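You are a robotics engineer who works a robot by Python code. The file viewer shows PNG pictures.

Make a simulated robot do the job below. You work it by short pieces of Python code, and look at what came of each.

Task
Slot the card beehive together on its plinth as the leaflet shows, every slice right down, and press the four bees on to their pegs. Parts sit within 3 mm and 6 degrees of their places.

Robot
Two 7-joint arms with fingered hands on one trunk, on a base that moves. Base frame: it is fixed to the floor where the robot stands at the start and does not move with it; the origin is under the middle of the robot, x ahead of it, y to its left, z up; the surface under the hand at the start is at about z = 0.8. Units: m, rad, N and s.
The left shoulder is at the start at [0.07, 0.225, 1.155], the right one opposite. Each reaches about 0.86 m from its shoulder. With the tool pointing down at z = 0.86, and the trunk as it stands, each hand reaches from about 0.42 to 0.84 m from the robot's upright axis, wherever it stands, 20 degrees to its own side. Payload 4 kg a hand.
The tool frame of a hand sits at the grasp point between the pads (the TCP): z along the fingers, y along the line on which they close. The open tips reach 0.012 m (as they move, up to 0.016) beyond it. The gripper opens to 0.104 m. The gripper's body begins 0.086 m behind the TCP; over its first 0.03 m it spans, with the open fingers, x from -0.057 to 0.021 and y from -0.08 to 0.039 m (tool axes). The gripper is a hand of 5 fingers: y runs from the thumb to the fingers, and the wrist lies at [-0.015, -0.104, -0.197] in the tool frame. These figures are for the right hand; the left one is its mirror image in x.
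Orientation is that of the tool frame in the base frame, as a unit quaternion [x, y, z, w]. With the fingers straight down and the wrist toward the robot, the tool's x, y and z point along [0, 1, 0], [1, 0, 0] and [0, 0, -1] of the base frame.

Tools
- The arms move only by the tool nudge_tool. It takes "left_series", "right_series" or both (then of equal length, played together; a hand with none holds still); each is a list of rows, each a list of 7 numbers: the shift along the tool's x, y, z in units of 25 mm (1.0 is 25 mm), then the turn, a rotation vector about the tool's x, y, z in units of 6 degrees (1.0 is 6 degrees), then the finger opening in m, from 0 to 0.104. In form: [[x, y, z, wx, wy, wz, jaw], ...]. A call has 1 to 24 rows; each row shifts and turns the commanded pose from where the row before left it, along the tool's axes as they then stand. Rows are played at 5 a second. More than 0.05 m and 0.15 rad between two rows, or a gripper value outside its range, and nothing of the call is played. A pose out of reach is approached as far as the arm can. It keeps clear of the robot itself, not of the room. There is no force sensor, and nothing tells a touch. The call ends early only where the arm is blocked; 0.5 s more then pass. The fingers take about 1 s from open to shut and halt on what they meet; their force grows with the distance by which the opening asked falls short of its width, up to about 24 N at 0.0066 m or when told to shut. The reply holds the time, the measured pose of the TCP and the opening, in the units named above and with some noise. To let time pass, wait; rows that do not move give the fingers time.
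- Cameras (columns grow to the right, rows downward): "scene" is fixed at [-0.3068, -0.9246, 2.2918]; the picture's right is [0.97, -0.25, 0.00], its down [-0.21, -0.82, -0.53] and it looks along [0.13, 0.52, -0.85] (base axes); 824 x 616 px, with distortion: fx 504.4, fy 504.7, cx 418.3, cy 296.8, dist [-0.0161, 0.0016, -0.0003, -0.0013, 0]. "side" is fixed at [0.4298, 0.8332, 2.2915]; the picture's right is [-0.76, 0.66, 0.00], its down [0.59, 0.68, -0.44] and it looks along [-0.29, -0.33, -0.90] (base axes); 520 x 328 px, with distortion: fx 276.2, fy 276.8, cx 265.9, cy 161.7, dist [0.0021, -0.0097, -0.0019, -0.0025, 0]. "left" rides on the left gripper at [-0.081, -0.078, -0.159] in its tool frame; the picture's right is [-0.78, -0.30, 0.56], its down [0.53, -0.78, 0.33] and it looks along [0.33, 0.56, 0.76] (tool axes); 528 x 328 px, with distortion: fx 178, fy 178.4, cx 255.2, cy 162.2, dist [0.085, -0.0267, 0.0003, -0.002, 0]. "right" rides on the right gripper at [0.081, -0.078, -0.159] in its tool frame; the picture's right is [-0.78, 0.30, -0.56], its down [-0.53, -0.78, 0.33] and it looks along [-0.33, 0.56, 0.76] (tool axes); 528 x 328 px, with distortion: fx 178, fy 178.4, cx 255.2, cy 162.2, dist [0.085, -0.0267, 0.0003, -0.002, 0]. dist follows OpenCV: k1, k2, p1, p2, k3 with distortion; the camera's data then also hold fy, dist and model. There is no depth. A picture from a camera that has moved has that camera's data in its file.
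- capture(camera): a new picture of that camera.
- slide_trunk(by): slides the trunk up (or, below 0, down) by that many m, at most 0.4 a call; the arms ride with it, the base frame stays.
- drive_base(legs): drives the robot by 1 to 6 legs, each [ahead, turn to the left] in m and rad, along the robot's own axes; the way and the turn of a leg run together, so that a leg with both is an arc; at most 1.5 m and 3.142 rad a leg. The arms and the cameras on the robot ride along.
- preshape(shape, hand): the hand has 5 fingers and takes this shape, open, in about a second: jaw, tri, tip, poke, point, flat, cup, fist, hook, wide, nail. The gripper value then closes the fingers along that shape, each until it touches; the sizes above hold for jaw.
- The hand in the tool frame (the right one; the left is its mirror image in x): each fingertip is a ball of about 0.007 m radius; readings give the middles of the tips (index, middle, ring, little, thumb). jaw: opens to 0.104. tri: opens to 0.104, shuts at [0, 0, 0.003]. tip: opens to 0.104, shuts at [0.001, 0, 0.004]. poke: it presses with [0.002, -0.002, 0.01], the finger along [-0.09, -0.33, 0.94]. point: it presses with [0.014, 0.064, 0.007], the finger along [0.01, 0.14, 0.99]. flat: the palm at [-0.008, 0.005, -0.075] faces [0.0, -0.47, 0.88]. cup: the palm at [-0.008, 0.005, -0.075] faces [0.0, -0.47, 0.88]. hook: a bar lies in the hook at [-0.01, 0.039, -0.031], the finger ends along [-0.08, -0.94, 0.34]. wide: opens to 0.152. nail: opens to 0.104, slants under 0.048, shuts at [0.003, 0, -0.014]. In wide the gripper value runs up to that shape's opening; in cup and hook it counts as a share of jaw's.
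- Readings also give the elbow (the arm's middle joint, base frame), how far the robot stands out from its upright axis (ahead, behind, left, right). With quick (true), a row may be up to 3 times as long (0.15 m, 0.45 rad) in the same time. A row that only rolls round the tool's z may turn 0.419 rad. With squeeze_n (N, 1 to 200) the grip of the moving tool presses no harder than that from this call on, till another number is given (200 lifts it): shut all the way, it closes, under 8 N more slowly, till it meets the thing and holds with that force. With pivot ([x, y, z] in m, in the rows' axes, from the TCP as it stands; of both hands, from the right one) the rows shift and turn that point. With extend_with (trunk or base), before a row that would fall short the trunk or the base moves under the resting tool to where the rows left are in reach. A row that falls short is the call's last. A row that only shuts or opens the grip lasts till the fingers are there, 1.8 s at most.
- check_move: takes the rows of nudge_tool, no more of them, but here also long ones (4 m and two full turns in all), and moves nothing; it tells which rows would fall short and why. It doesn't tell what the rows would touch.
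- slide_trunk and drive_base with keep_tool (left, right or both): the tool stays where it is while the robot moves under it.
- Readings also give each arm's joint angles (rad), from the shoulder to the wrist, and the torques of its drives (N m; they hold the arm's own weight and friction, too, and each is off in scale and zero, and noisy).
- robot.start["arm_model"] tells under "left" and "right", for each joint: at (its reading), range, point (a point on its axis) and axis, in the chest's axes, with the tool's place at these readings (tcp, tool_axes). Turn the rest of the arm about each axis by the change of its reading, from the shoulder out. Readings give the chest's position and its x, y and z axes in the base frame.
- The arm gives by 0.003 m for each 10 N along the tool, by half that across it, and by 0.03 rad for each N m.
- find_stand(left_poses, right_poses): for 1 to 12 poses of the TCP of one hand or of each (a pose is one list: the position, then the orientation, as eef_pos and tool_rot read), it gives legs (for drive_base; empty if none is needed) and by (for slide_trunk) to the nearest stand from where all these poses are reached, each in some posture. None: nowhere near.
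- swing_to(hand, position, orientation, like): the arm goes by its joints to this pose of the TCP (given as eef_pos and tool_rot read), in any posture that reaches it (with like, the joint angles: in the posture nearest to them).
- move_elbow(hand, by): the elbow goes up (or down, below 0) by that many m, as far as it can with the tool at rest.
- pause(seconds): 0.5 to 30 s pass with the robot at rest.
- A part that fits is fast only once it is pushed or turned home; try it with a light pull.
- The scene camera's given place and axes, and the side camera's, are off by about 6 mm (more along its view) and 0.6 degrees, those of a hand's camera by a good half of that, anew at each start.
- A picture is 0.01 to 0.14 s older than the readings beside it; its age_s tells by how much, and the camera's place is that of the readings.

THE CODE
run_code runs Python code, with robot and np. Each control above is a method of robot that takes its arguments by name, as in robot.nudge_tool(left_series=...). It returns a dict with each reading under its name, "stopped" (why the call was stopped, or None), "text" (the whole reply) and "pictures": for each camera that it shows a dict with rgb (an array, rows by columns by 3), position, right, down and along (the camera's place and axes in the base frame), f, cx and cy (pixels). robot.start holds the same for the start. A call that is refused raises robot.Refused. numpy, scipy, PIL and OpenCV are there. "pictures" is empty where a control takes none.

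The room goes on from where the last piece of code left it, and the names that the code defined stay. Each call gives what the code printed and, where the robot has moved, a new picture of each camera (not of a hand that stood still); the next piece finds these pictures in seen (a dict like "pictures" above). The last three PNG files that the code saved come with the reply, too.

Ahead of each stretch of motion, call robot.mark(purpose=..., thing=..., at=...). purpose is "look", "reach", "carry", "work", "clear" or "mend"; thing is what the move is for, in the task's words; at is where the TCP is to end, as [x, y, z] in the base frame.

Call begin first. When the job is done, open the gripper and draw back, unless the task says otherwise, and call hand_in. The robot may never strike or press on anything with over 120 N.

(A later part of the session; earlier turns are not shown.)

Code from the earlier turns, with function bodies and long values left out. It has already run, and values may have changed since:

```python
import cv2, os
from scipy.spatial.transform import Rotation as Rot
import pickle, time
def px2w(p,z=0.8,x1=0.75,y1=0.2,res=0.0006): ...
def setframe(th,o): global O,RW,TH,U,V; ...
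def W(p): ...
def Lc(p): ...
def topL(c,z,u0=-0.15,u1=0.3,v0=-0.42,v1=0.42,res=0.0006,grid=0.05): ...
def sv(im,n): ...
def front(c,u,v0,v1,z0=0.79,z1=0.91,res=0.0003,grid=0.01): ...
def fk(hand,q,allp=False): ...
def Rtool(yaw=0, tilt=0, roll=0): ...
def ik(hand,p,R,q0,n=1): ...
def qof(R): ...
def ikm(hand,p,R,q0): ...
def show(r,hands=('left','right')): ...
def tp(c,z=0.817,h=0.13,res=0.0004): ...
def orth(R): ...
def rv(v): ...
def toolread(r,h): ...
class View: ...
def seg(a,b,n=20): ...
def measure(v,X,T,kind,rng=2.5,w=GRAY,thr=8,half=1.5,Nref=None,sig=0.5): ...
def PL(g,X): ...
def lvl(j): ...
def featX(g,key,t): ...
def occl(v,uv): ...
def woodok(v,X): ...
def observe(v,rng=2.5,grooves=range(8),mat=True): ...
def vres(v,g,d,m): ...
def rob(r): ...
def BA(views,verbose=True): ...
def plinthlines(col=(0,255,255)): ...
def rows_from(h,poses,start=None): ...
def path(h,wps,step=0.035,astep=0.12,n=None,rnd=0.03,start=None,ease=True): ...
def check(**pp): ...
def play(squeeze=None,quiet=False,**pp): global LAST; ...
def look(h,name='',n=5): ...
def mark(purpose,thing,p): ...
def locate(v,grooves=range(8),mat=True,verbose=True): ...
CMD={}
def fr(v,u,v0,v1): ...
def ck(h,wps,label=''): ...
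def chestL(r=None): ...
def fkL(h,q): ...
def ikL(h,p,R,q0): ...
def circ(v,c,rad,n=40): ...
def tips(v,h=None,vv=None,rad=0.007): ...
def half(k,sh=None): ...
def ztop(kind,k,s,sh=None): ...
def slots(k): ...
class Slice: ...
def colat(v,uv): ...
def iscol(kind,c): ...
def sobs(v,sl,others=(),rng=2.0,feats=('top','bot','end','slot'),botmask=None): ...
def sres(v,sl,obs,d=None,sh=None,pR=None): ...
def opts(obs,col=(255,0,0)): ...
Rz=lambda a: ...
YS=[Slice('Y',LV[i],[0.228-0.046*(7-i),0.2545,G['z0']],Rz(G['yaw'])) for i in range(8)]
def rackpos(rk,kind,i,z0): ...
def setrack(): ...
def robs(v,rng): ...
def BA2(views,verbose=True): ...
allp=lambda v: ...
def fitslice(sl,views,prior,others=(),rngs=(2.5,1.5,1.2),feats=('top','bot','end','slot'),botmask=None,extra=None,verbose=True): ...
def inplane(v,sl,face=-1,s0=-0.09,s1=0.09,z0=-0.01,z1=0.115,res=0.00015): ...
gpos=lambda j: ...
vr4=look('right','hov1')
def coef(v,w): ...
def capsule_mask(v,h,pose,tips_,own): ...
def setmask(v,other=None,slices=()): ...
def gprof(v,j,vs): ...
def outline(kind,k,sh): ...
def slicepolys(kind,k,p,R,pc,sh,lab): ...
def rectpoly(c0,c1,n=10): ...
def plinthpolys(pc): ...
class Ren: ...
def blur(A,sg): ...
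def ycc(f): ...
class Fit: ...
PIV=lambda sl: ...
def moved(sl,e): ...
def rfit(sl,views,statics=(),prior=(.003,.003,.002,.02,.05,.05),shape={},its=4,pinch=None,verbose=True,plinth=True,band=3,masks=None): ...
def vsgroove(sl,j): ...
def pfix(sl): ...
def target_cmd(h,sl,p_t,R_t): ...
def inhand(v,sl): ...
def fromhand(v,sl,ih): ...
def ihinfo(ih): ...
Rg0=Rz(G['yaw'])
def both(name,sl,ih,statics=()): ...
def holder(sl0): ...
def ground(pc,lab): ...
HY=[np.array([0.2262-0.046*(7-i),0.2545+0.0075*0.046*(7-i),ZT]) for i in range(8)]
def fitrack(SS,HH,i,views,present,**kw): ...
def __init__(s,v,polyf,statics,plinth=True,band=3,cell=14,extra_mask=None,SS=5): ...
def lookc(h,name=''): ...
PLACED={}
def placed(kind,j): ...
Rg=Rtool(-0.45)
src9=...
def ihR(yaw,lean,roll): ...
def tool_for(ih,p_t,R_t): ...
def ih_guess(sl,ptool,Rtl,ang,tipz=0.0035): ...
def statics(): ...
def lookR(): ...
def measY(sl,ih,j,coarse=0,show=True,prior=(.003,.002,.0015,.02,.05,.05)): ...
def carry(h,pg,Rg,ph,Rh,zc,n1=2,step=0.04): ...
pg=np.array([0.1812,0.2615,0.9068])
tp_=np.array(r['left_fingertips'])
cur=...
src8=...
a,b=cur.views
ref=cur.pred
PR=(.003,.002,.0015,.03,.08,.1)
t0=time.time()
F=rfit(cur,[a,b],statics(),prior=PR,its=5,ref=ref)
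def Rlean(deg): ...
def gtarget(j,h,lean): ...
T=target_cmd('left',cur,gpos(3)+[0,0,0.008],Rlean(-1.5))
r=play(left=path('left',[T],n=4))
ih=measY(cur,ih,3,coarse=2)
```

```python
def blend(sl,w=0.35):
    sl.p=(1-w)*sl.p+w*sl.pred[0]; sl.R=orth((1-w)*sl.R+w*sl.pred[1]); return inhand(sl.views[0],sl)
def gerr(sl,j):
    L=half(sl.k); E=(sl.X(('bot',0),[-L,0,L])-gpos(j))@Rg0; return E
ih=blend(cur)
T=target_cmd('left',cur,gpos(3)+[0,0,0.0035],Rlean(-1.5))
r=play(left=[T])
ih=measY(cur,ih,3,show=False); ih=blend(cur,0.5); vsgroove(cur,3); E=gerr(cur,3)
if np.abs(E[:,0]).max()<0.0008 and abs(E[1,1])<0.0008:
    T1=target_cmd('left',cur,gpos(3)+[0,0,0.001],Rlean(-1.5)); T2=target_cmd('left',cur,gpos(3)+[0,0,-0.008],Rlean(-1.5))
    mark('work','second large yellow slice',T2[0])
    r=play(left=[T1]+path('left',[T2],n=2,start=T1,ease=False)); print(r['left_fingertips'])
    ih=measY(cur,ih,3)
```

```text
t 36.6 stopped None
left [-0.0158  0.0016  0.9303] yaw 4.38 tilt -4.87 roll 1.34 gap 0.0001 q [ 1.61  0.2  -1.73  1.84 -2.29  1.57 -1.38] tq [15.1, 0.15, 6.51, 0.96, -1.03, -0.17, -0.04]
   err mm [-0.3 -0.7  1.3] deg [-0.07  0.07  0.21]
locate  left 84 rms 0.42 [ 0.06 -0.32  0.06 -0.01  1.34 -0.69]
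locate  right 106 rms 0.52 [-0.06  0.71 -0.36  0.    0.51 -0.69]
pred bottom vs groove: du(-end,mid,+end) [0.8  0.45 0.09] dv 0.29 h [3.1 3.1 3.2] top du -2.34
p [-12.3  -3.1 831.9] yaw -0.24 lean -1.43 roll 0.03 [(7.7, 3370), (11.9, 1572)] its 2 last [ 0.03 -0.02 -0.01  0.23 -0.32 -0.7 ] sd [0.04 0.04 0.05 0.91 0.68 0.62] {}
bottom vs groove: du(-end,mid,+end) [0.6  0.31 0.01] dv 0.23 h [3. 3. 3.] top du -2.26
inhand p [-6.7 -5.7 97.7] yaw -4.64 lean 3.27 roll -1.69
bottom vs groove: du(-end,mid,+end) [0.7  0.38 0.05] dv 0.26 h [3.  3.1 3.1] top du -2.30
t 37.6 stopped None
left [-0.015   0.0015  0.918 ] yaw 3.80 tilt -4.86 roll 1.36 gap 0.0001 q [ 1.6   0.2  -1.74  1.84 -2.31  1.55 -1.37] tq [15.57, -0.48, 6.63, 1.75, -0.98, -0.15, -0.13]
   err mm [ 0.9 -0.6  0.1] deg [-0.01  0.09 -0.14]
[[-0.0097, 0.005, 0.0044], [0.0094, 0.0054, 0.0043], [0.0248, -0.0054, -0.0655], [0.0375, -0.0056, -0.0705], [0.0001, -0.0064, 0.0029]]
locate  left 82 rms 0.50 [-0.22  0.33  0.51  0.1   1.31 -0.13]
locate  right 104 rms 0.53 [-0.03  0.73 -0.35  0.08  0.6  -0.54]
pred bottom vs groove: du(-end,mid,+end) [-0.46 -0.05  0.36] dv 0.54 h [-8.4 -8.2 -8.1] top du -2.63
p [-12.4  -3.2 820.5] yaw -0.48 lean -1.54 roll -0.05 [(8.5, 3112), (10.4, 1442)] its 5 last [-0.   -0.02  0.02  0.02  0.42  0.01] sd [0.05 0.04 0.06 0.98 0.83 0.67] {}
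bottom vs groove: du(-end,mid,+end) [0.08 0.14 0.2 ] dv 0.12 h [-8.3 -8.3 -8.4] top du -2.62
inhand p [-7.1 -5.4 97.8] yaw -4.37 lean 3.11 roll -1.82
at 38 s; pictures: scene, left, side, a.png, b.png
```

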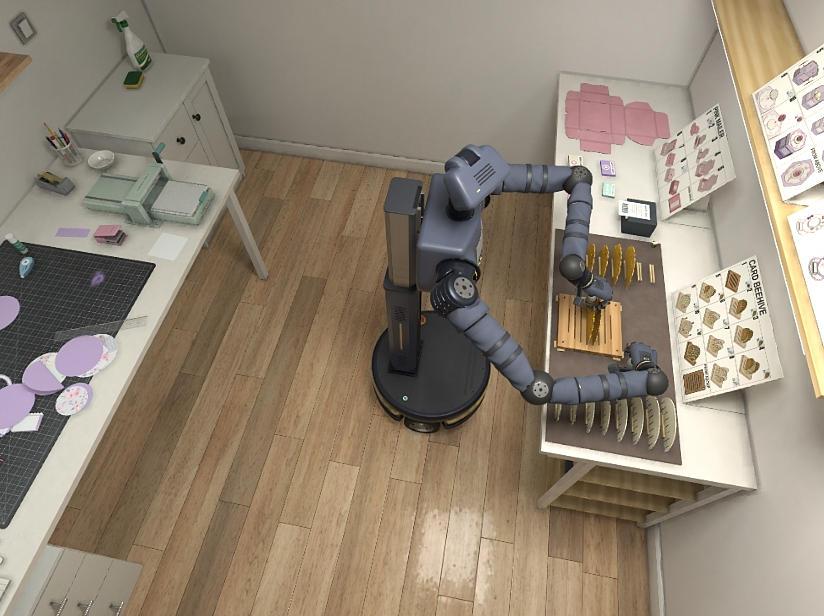

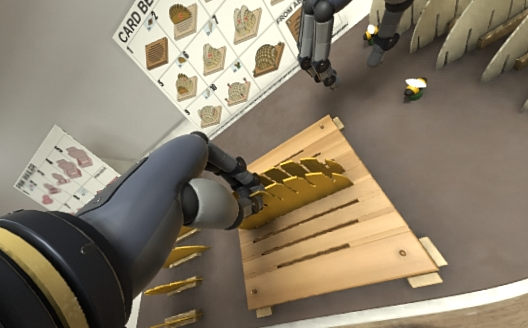

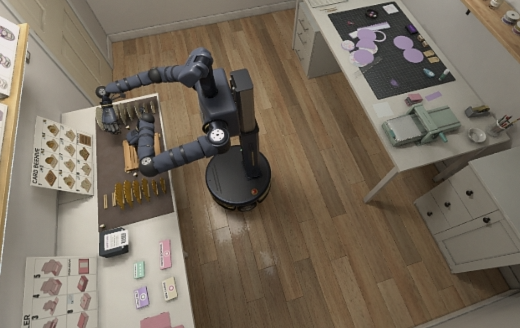

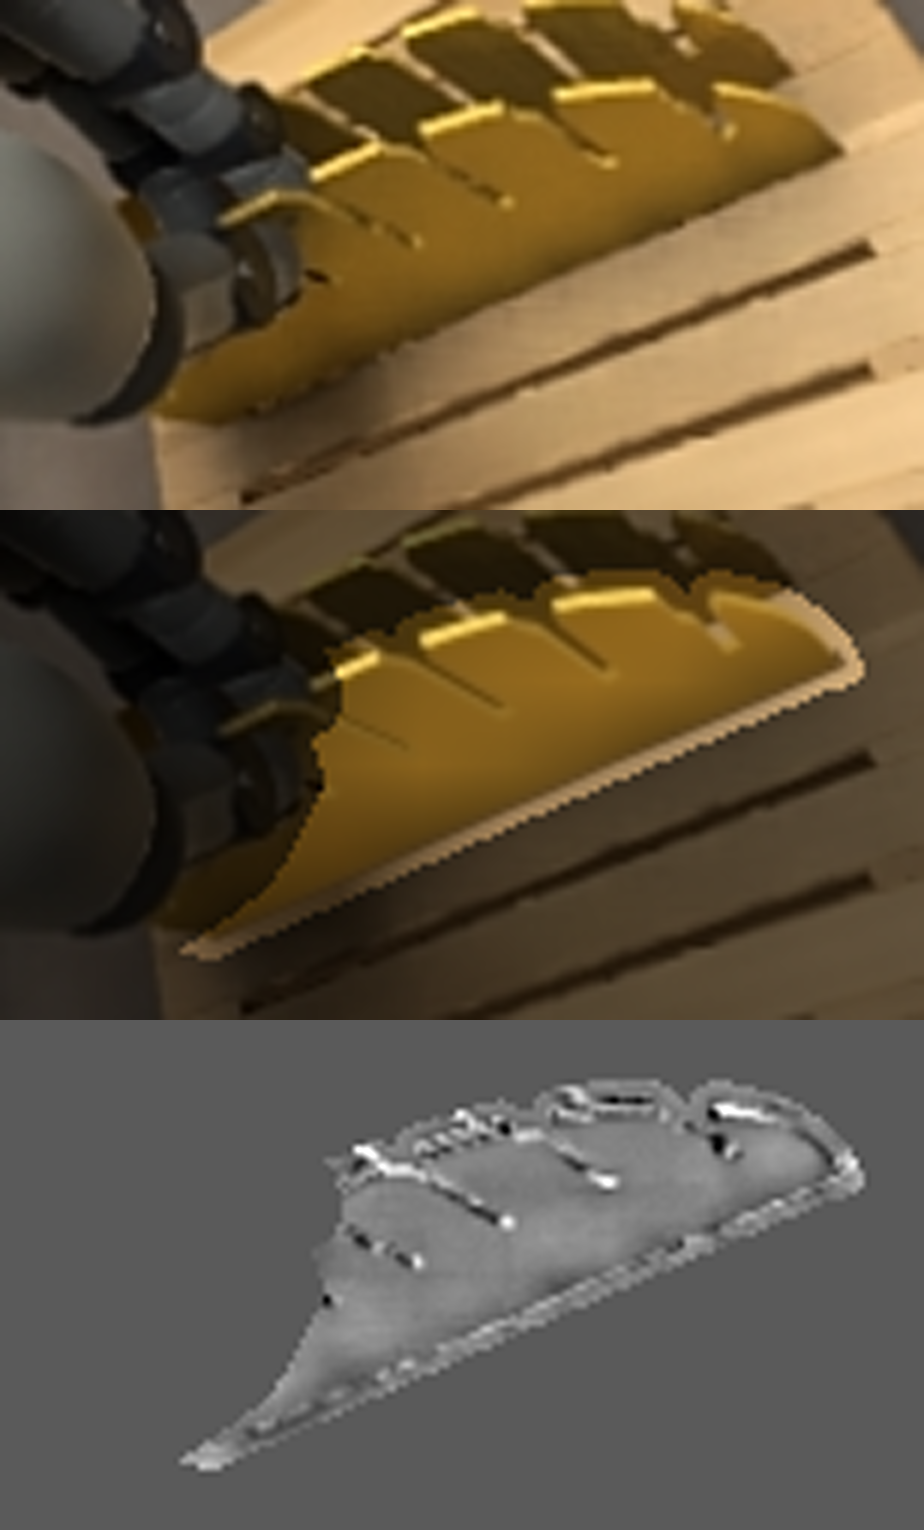

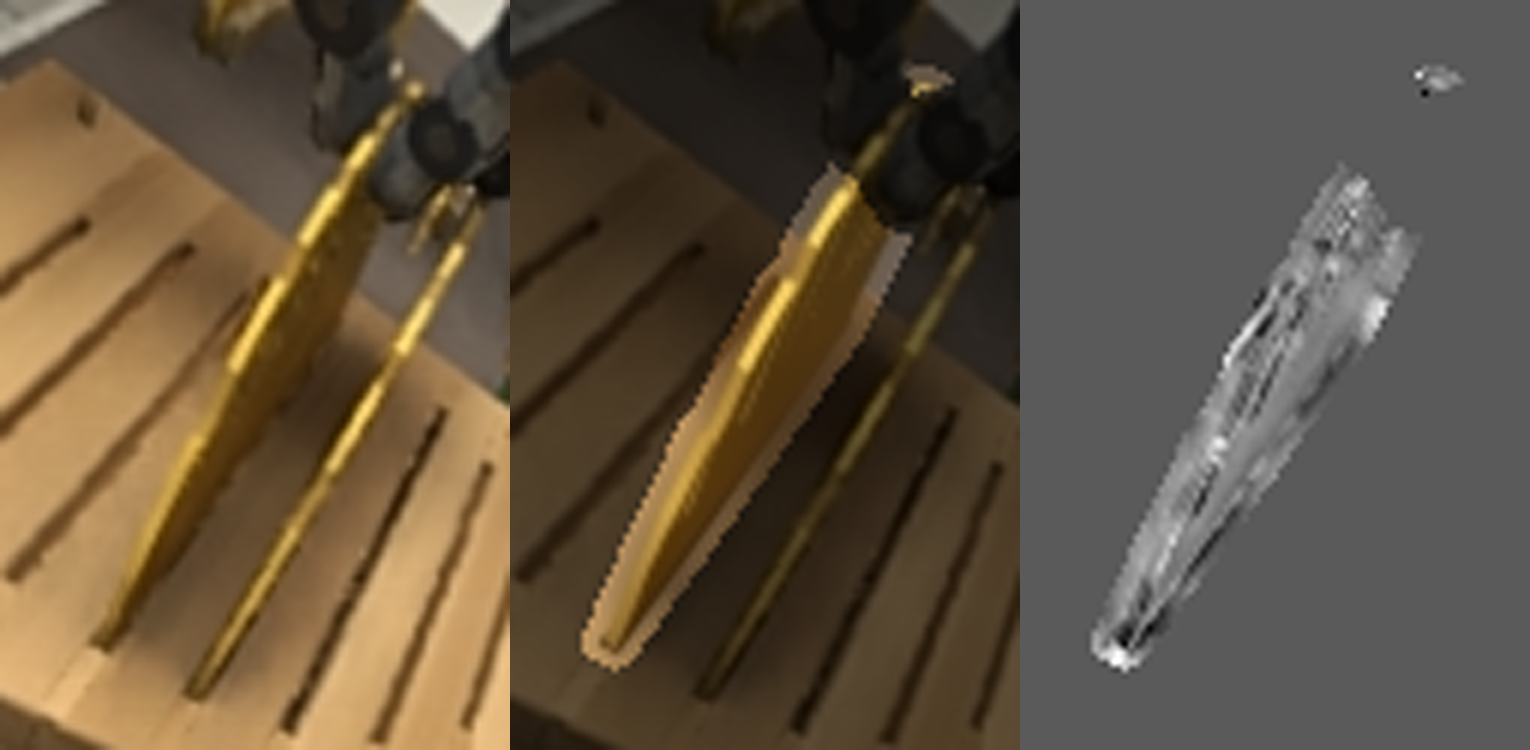

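```python
p,R,_=CMD['left']
mark('clear','second large yellow slice',p+[0,0,0.045])
r=play(left=[(p,R,0.006)],quiet=True)
r=play(left=path('left',[(p+[0,0,0.045],R,0.012)],n=3),quiet=True)
mark('reach','second-size yellow slice',[0.1324,0.257,0.903])
r=robot.preshape(shape='tip',hand='left'); LAST=r; CMD['left']=CMD['left'][:2]+(0.104,); print(r['left_fingertips'])
def checkY(js,views=None,**kw):
    if views is None:
        a=look('left'); b=lookR(); views=[a,b]
        for v in views: setmask(v,slices=statics()); locate(v)
    for j in js:
        s=PLACED[('Y',j)]; F=rfit(s,views,[o for o in statics() if o is not s],prior=(.002,.0007,.005,.01,.03,.005),coarse=2,its=5); vsgroove(s,j)
    return views,F
PLACED[('Y',3)]=placed('Y',3); PLACED[('Y',4)]=placed('Y',4)
vv,F=checkY([4,3]); sv(F[0].show(6),'a.png'); sv(F[1].show(6),'b.png')
```

```text
[[-0.0014, 0.0568, 0.0029], [0.0088, -0.004, -0.0441], [0.0252, -0.0076, -0.0554], [0.036, -0.0095, -0.0621], [-0.0015, -0.058, 0.0018]]
locate  left 92 rms 0.37 [-0.12 -0.1   0.15  0.02  1.04 -0.87]
locate  right 107 rms 0.60 [-0.11  0.75 -0.28  0.01  0.61 -0.8 ]
p [  7.6  -3.5 814.2] yaw -0.57 lean 0.14 roll -0.11 [(17.8, 2750), (12.5, 977)] its 7 last [ 0.01 -0.01  0.05  0.9  -0.04  0.09] sd [0.05 0.04 0.06 1.16 0.73 0.58] {}
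bottom vs groove: du(-end,mid,+end) [-0.05  0.14  0.33] dv -0.06 h [-14.5 -14.7 -14.8] top du 0.39
p [-11.4  -4.2 814.4] yaw -0.66 lean -1.68 roll -0.35 [(9.5, 2928), (10.1, 1667)] its 7 last [-0.06 -0.    0.02 -0.1   1.13  0.62] sd [0.04 0.05 0.05 0.9  0.74 0.5 ] {}
bottom vs groove: du(-end,mid,+end) [0.8  1.13 1.47] dv -0.92 h [-14.  -14.5 -15. ] top du -1.87
at 46 s; pictures: scene, left, side, a.png, b.png
```

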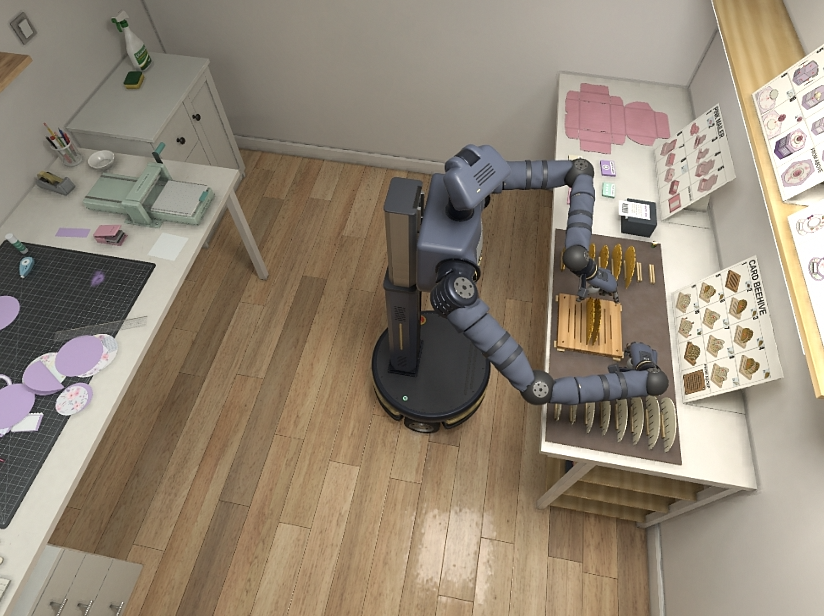

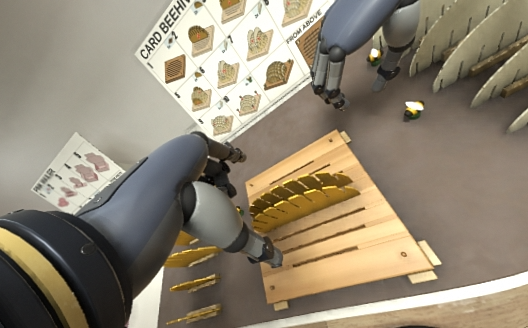

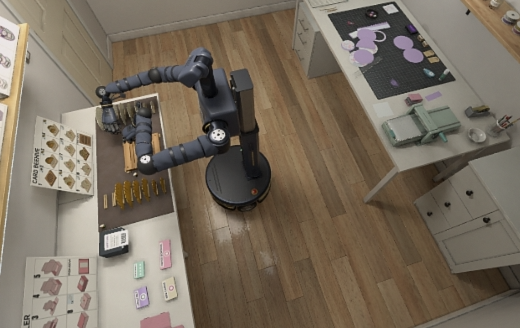

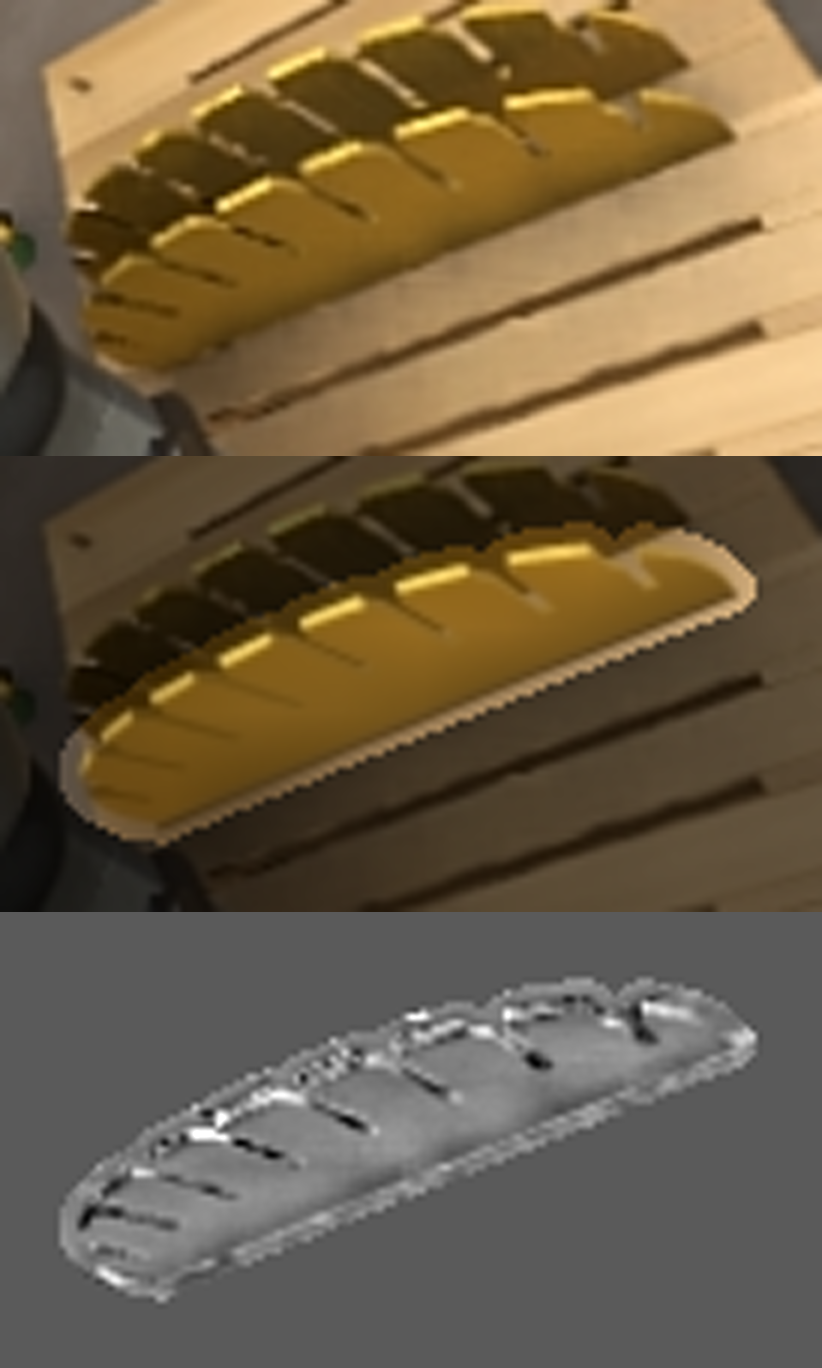

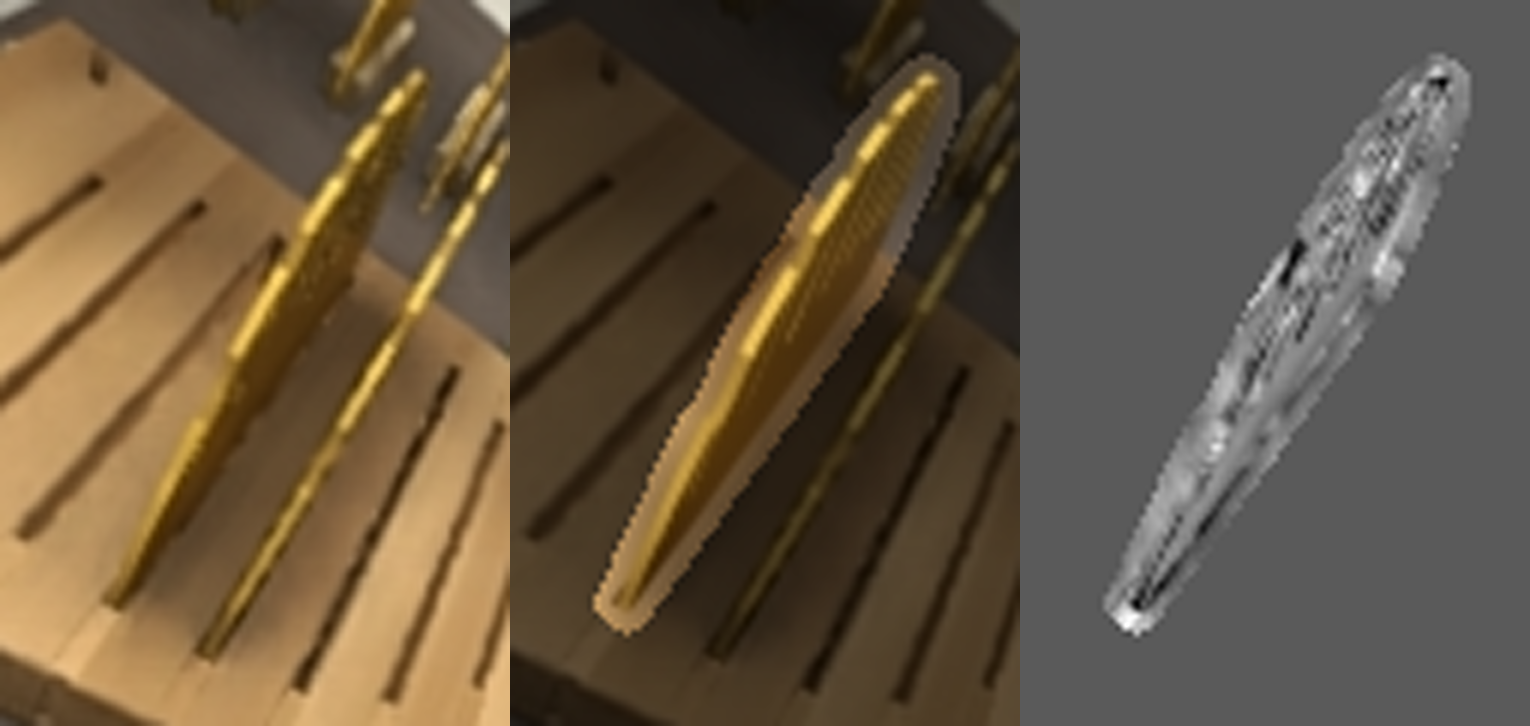

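```python
def goto_pick(h,pg,Rg,zc,jaw=0.022,first=None):
    p,R,j=CMD[h]; wps=[]
    if first is not None: wps.append(first)
    wps+=[([pg[0],pg[1],zc],Rg,jaw+0.002),(pg,Rg,jaw)]
    return path(h,wps,step=0.035,rnd=0.015)
pg=np.array([0.1333,0.2583,0.904]); Rg=Rtool(-0.5)
pl=goto_pick('left',pg,Rg,0.955)
r=play(left=pl); print(r['left_fingertips'])
v=lookc('left'); print(v.tool()[0])
F=fitrack(YS,HY,5,[v],range(6),coarse=2); sv(F[0].show(5),'a.png')
F=fitrack(YS,HY,4,[v],range(6),coarse=4)
```

```text
t 50.8 stopped None
left [0.1331 0.2576 0.9035] yaw -0.65 tilt 0.19 roll 0.12 gap 0.0225 q [ 1.55  0.74 -1.71  1.5  -2.09  0.99 -2.2 ] tq [16.14, -0.05, 7.68, 0.5, -0.53, -0.85, -0.06]
   err mm [-0.2 -0.7 -0.5] deg [ 0.13  0.19 -0.15]
[[-0.0008, 0.0132, 0.0028], [0.009, -0.0038, -0.0478], [0.0252, -0.0065, -0.0577], [0.0366, -0.008, -0.0631], [0.0003, -0.0153, 0.0022]]
[0.1332 0.2581 0.9038]
p [137.8 256.4 808.2] yaw -1.04 lean -2.73 roll -0.25 [(14.9, 2538)] its 7 last [ 0.05  0.09 -0.12  1.09  0.54  0.56] sd [0.07 0.07 0.17 1.18 1.13 1.18] {}
   top [0.1331 0.2569 0.9075]
p [ 89.8 256.6 808.8] yaw -0.45 lean -1.96 roll -0.12 [(10.9, 2738)] its 9 last [-0.01  0.03 -0.02  0.51  0.13  0.24] sd [0.04 0.05 0.11 0.95 0.72 0.44] {}
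   top [0.0864 0.2568 0.9081]
at 51 s; pictures: scene, left, side, a.png
```

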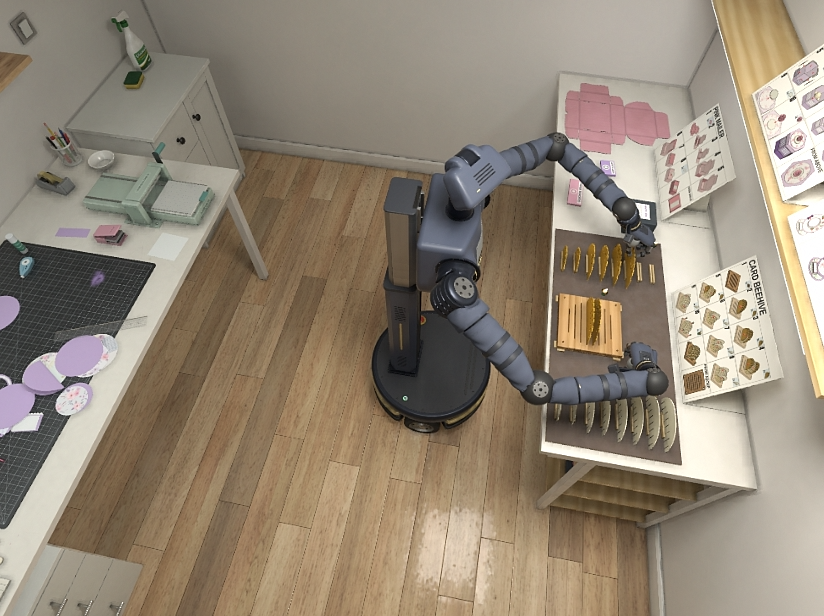

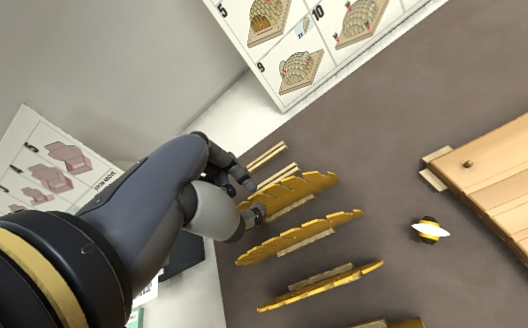

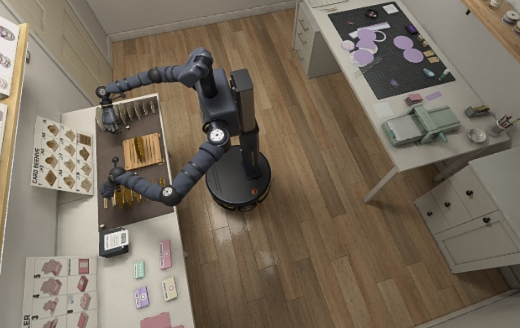

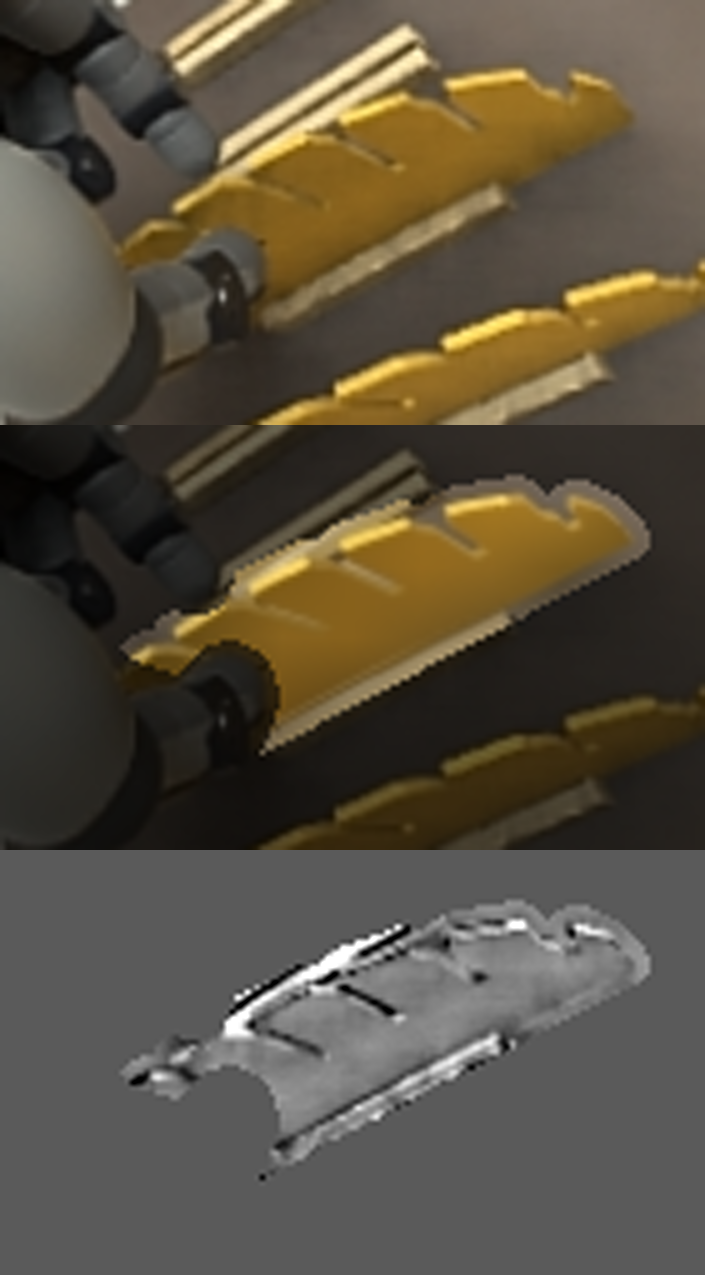

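```python
r=play(left=[(pg,Rg,0.0)]); tp_=np.array(r['left_fingertips']); print(tp_[[0,1,4]])
if tp_[0,1]-tp_[4,1]>0.009:
    mark('carry','second-size yellow slice',pg+[0,0,0.025])
    r=play(left=path('left',[(pg+[0,0,0.025],Rg,0)],n=3,ease=False)); print(np.array(r['left_fingertips'])[[0,1,4]])
v=lookc('left'); cur=YS[5]; ih=ih_guess(cur,pg,Rg,(0,2,0)); fromhand(v,cur,ih); ref=(cur.p.copy(),cur.R.copy())
sv(v.draw(cur.lines(),(215,130,390,260),7),'c.png')
st=[ground]+[holder(HY[j]) for j in range(3,8)]+[YS[4]]
for xbs in((3,2.2),(1.6,1.0)): rfit(cur,[v],st,prior=PR,its=0,coarse=4,xbs=xbs,ref=ref,plinth=False)
F=rfit(cur,[v],st,prior=PR,its=6,ref=ref,plinth=False); ih=inhand(v,cur); print(ihinfo(ih)); sv(F[0].show(5),'a.png')
```

```text
t 52.1 stopped None
left [0.1332 0.2575 0.9038] yaw -0.65 tilt 0.10 roll 0.06 gap 0.0 q [ 1.56  0.74 -1.71  1.5  -2.09  0.99 -2.2 ] tq [16.7, 1.28, 7.2, 1.19, -0.67, -0.8, -0.02]
   err mm [-0.1 -0.8 -0.2] deg [ 0.06  0.1  -0.15]
[[-0.0022  0.0042  0.0043]
 [ 0.0087 -0.0034 -0.0467]
 [-0.0004 -0.0093  0.0028]]
t 53.2 stopped None
left [0.1332 0.2582 0.9293] yaw -0.65 tilt 0.10 roll 0.06 gap 0.0 q [ 1.59  0.74 -1.69  1.51 -2.05  1.03 -2.22] tq [16.83, 0.22, 7.45, 1.01, -0.53, -0.65, -0.07]
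   err mm [-0.1 -0.1  0.3] deg [ 0.06  0.1  -0.15]
[[-0.0022  0.0042  0.0043]
 [ 0.009  -0.0042 -0.0575]
 [-0.0007 -0.0063  0.0024]]
p [126.5 256.7 830.9] yaw -7.31 lean 4.91 roll -1.30 [(7.3, 3947)] its 4 last [  0.55  -0.16  -1.69 -13.53   5.8   -5.27] sd [0.16 0.11 0.34 2.72 1.63 1.75] {}
p [124.9 257.5 832.5] yaw -6.55 lean 5.55 roll -0.62 [(11.7, 3596)] its 4 last [-0.35 -0.13  0.74  1.64  0.02  0.74] sd [0.12 0.08 0.26 1.62 1.2  1.3 ] {}
p [123.6 257.6 833.3] yaw -6.27 lean 6.11 roll -0.58 [(12.9, 3222)] its 5 last [-0.02 -0.01  0.01  0.39 -0.03  0.34] sd [0.11 0.07 0.22 1.59 1.15 1.18] {}
inhand p [-0.8 -9.6 95.8] yaw -5.72 lean 6.07 roll -0.59
at 53 s; pictures: scene, left, side, c.png, a.png
```

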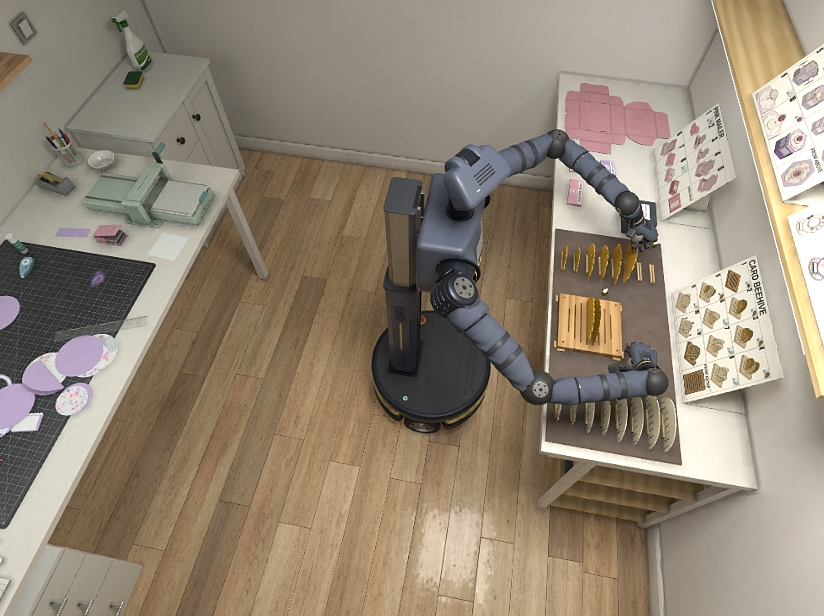

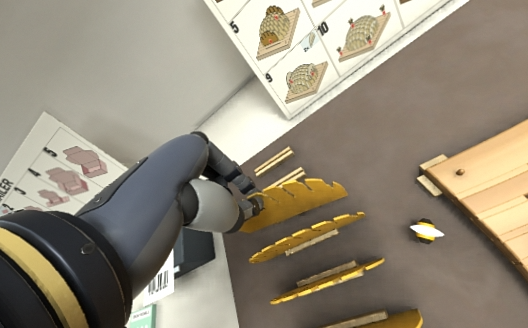

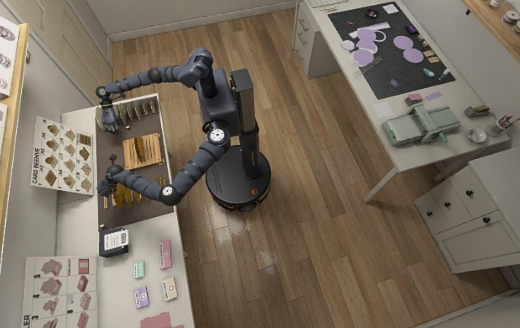

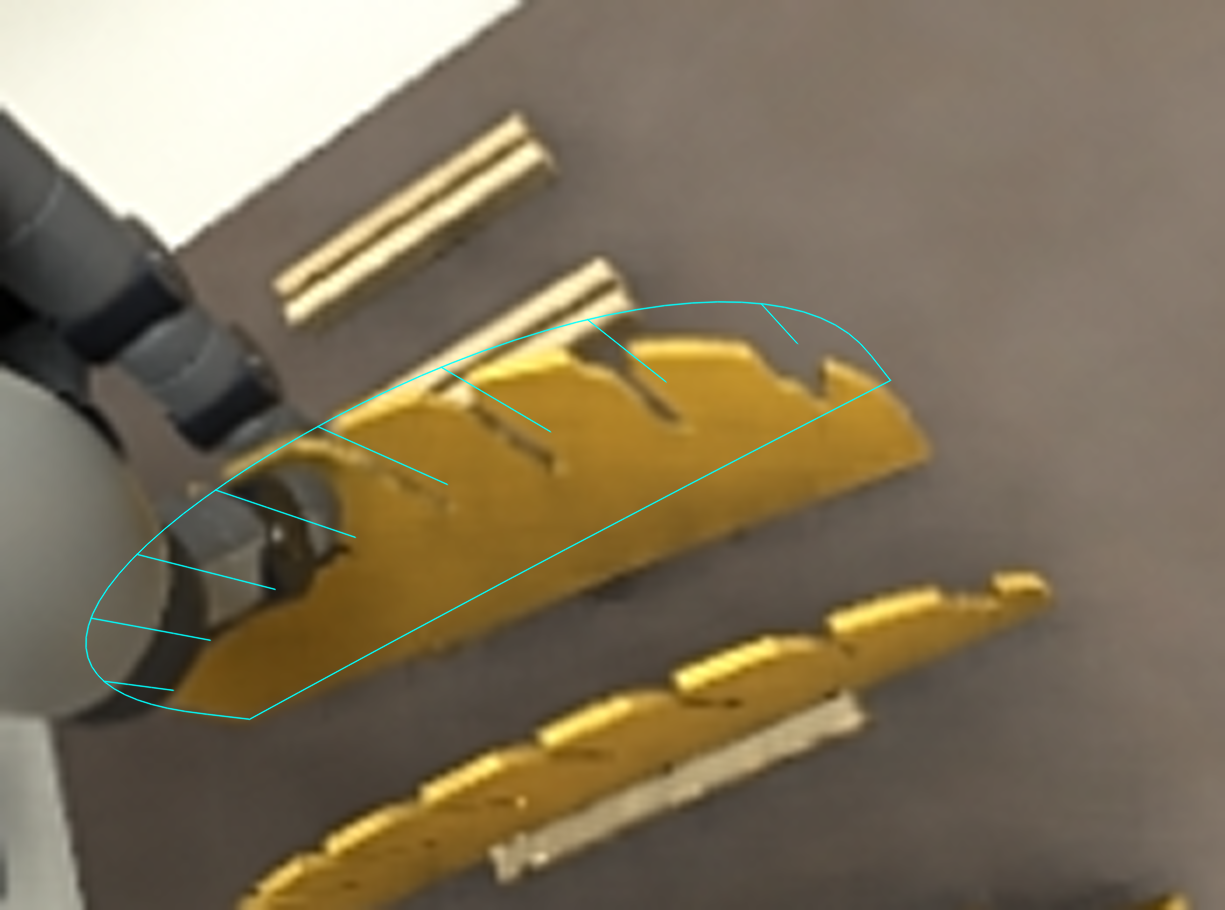

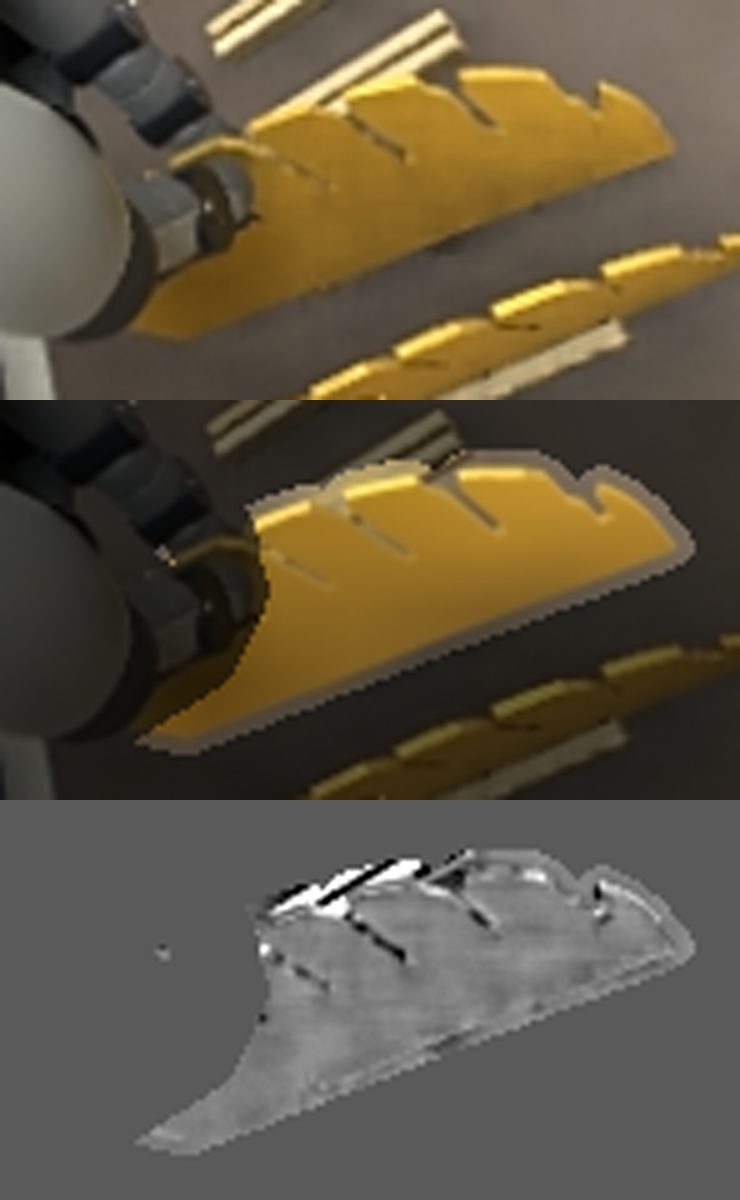

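```python
def carry2(h,ph,Rh,zc,step=0.04):
    p,R,_=CMD[h]
    return path(h,[([p[0],p[1],zc],R,0),([ph[0],ph[1],zc],Rh,0),(ph,Rh,0)],step=step,rnd=0.02)
def measY(sl,ih,j,wide=False,show=True,prior=(.003,.002,.0015,.03,.06,.08)):
    a=look('left'); b=lookR(); fromhand(a,sl,ih)
    for v in(a,b): setmask(v,slices=[sl]+statics()); locate(v)
    fromhand(a,sl,ih); print('pred',end=' '); vsgroove(sl,j); sl.pred=ref=(sl.p.copy(),sl.R.copy())
    if wide: rfit(sl,[a,b],statics(),prior=prior,its=0,coarse=4,xbs=(2.2,1.4),ref=ref,verbose=False)
    F=rfit(sl,[a,b],statics(),prior=prior,its=7,coarse=2 if wide else 1,xbs=(0.9,0.9),ref=ref); vsgroove(sl,j); ih=inhand(a,sl); print(ihinfo(ih))
    if show: sv(np.hstack([padto(F[0].show(5),1400),padto(F[1].show(4),1400)]),'a.png')
    sl.views=(a,b); return ih
def padto(im,h):
    if im.shape[0]>h: im=cv2.resize(im,None,fx=h/im.shape[0],fy=h/im.shape[0],interpolation=cv2.INTER_AREA)[:h]
    return np.vstack([im,np.zeros((h-im.shape[0],im.shape[1],3),np.uint8)])
ph,Rh=tool_for(ih,gpos(5)+[0,0,0.030],Rg0)
pl=carry2('left',ph,Rh,pg[2]+0.122); print(len(pl))
mark('carry','second-size yellow slice',ph)
r=play(left=pl); print(np.array(r['left_fingertips'])[[0,4]])
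ih=measY(cur,ih,5,wide=True)
```

```text
15
t 56.5 stopped None
left [ 0.0265 -0.0037  0.9553] yaw 5.34 tilt -5.88 roll -0.27 gap 0.0 q [ 1.68  0.18 -1.74  1.71 -2.24  1.47 -1.44] tq [16.11, 0.56, 6.62, 0.23, -1.04, -0.21, -0.07]
   err mm [-0.2 -0.9  0.2] deg [-0.27  0.2   0.07]
[[-0.0022  0.0042  0.0043]
 [-0.0007 -0.0063  0.0024]]
locate  left 67 rms 1.02 [ 0.64 -0.1   0.52 -0.11  0.42 -0.16]
locate  right 95 rms 0.61 [ 0.27  0.57 -0.17  0.21  0.78 -0.96]
pred bottom vs groove: du(-end,mid,+end) [0.25 0.26 0.27] dv -1.72 h [31.  30.7 30.3] top du 0.56
p [ 26.4  -5.2 861.2] yaw -0.72 lean 0.41 roll 0.26 [(10.4, 3178), (17.3, 1340)] its 9 last [ 0.05 -0.03 -0.01 -0.46 -0.07 -0.54] sd [0.04 0.04 0.08 0.97 0.58 0.67] {}
bottom vs groove: du(-end,mid,+end) [-1.41 -1.03 -0.66] dv -1.57 h [32.  32.3 32.7] top du -0.33
inhand p [ -0.5 -10.7  94. ] yaw -5.99 lean 6.31 roll -0.11
at 57 s; pictures: scene, left, side, a.png
```

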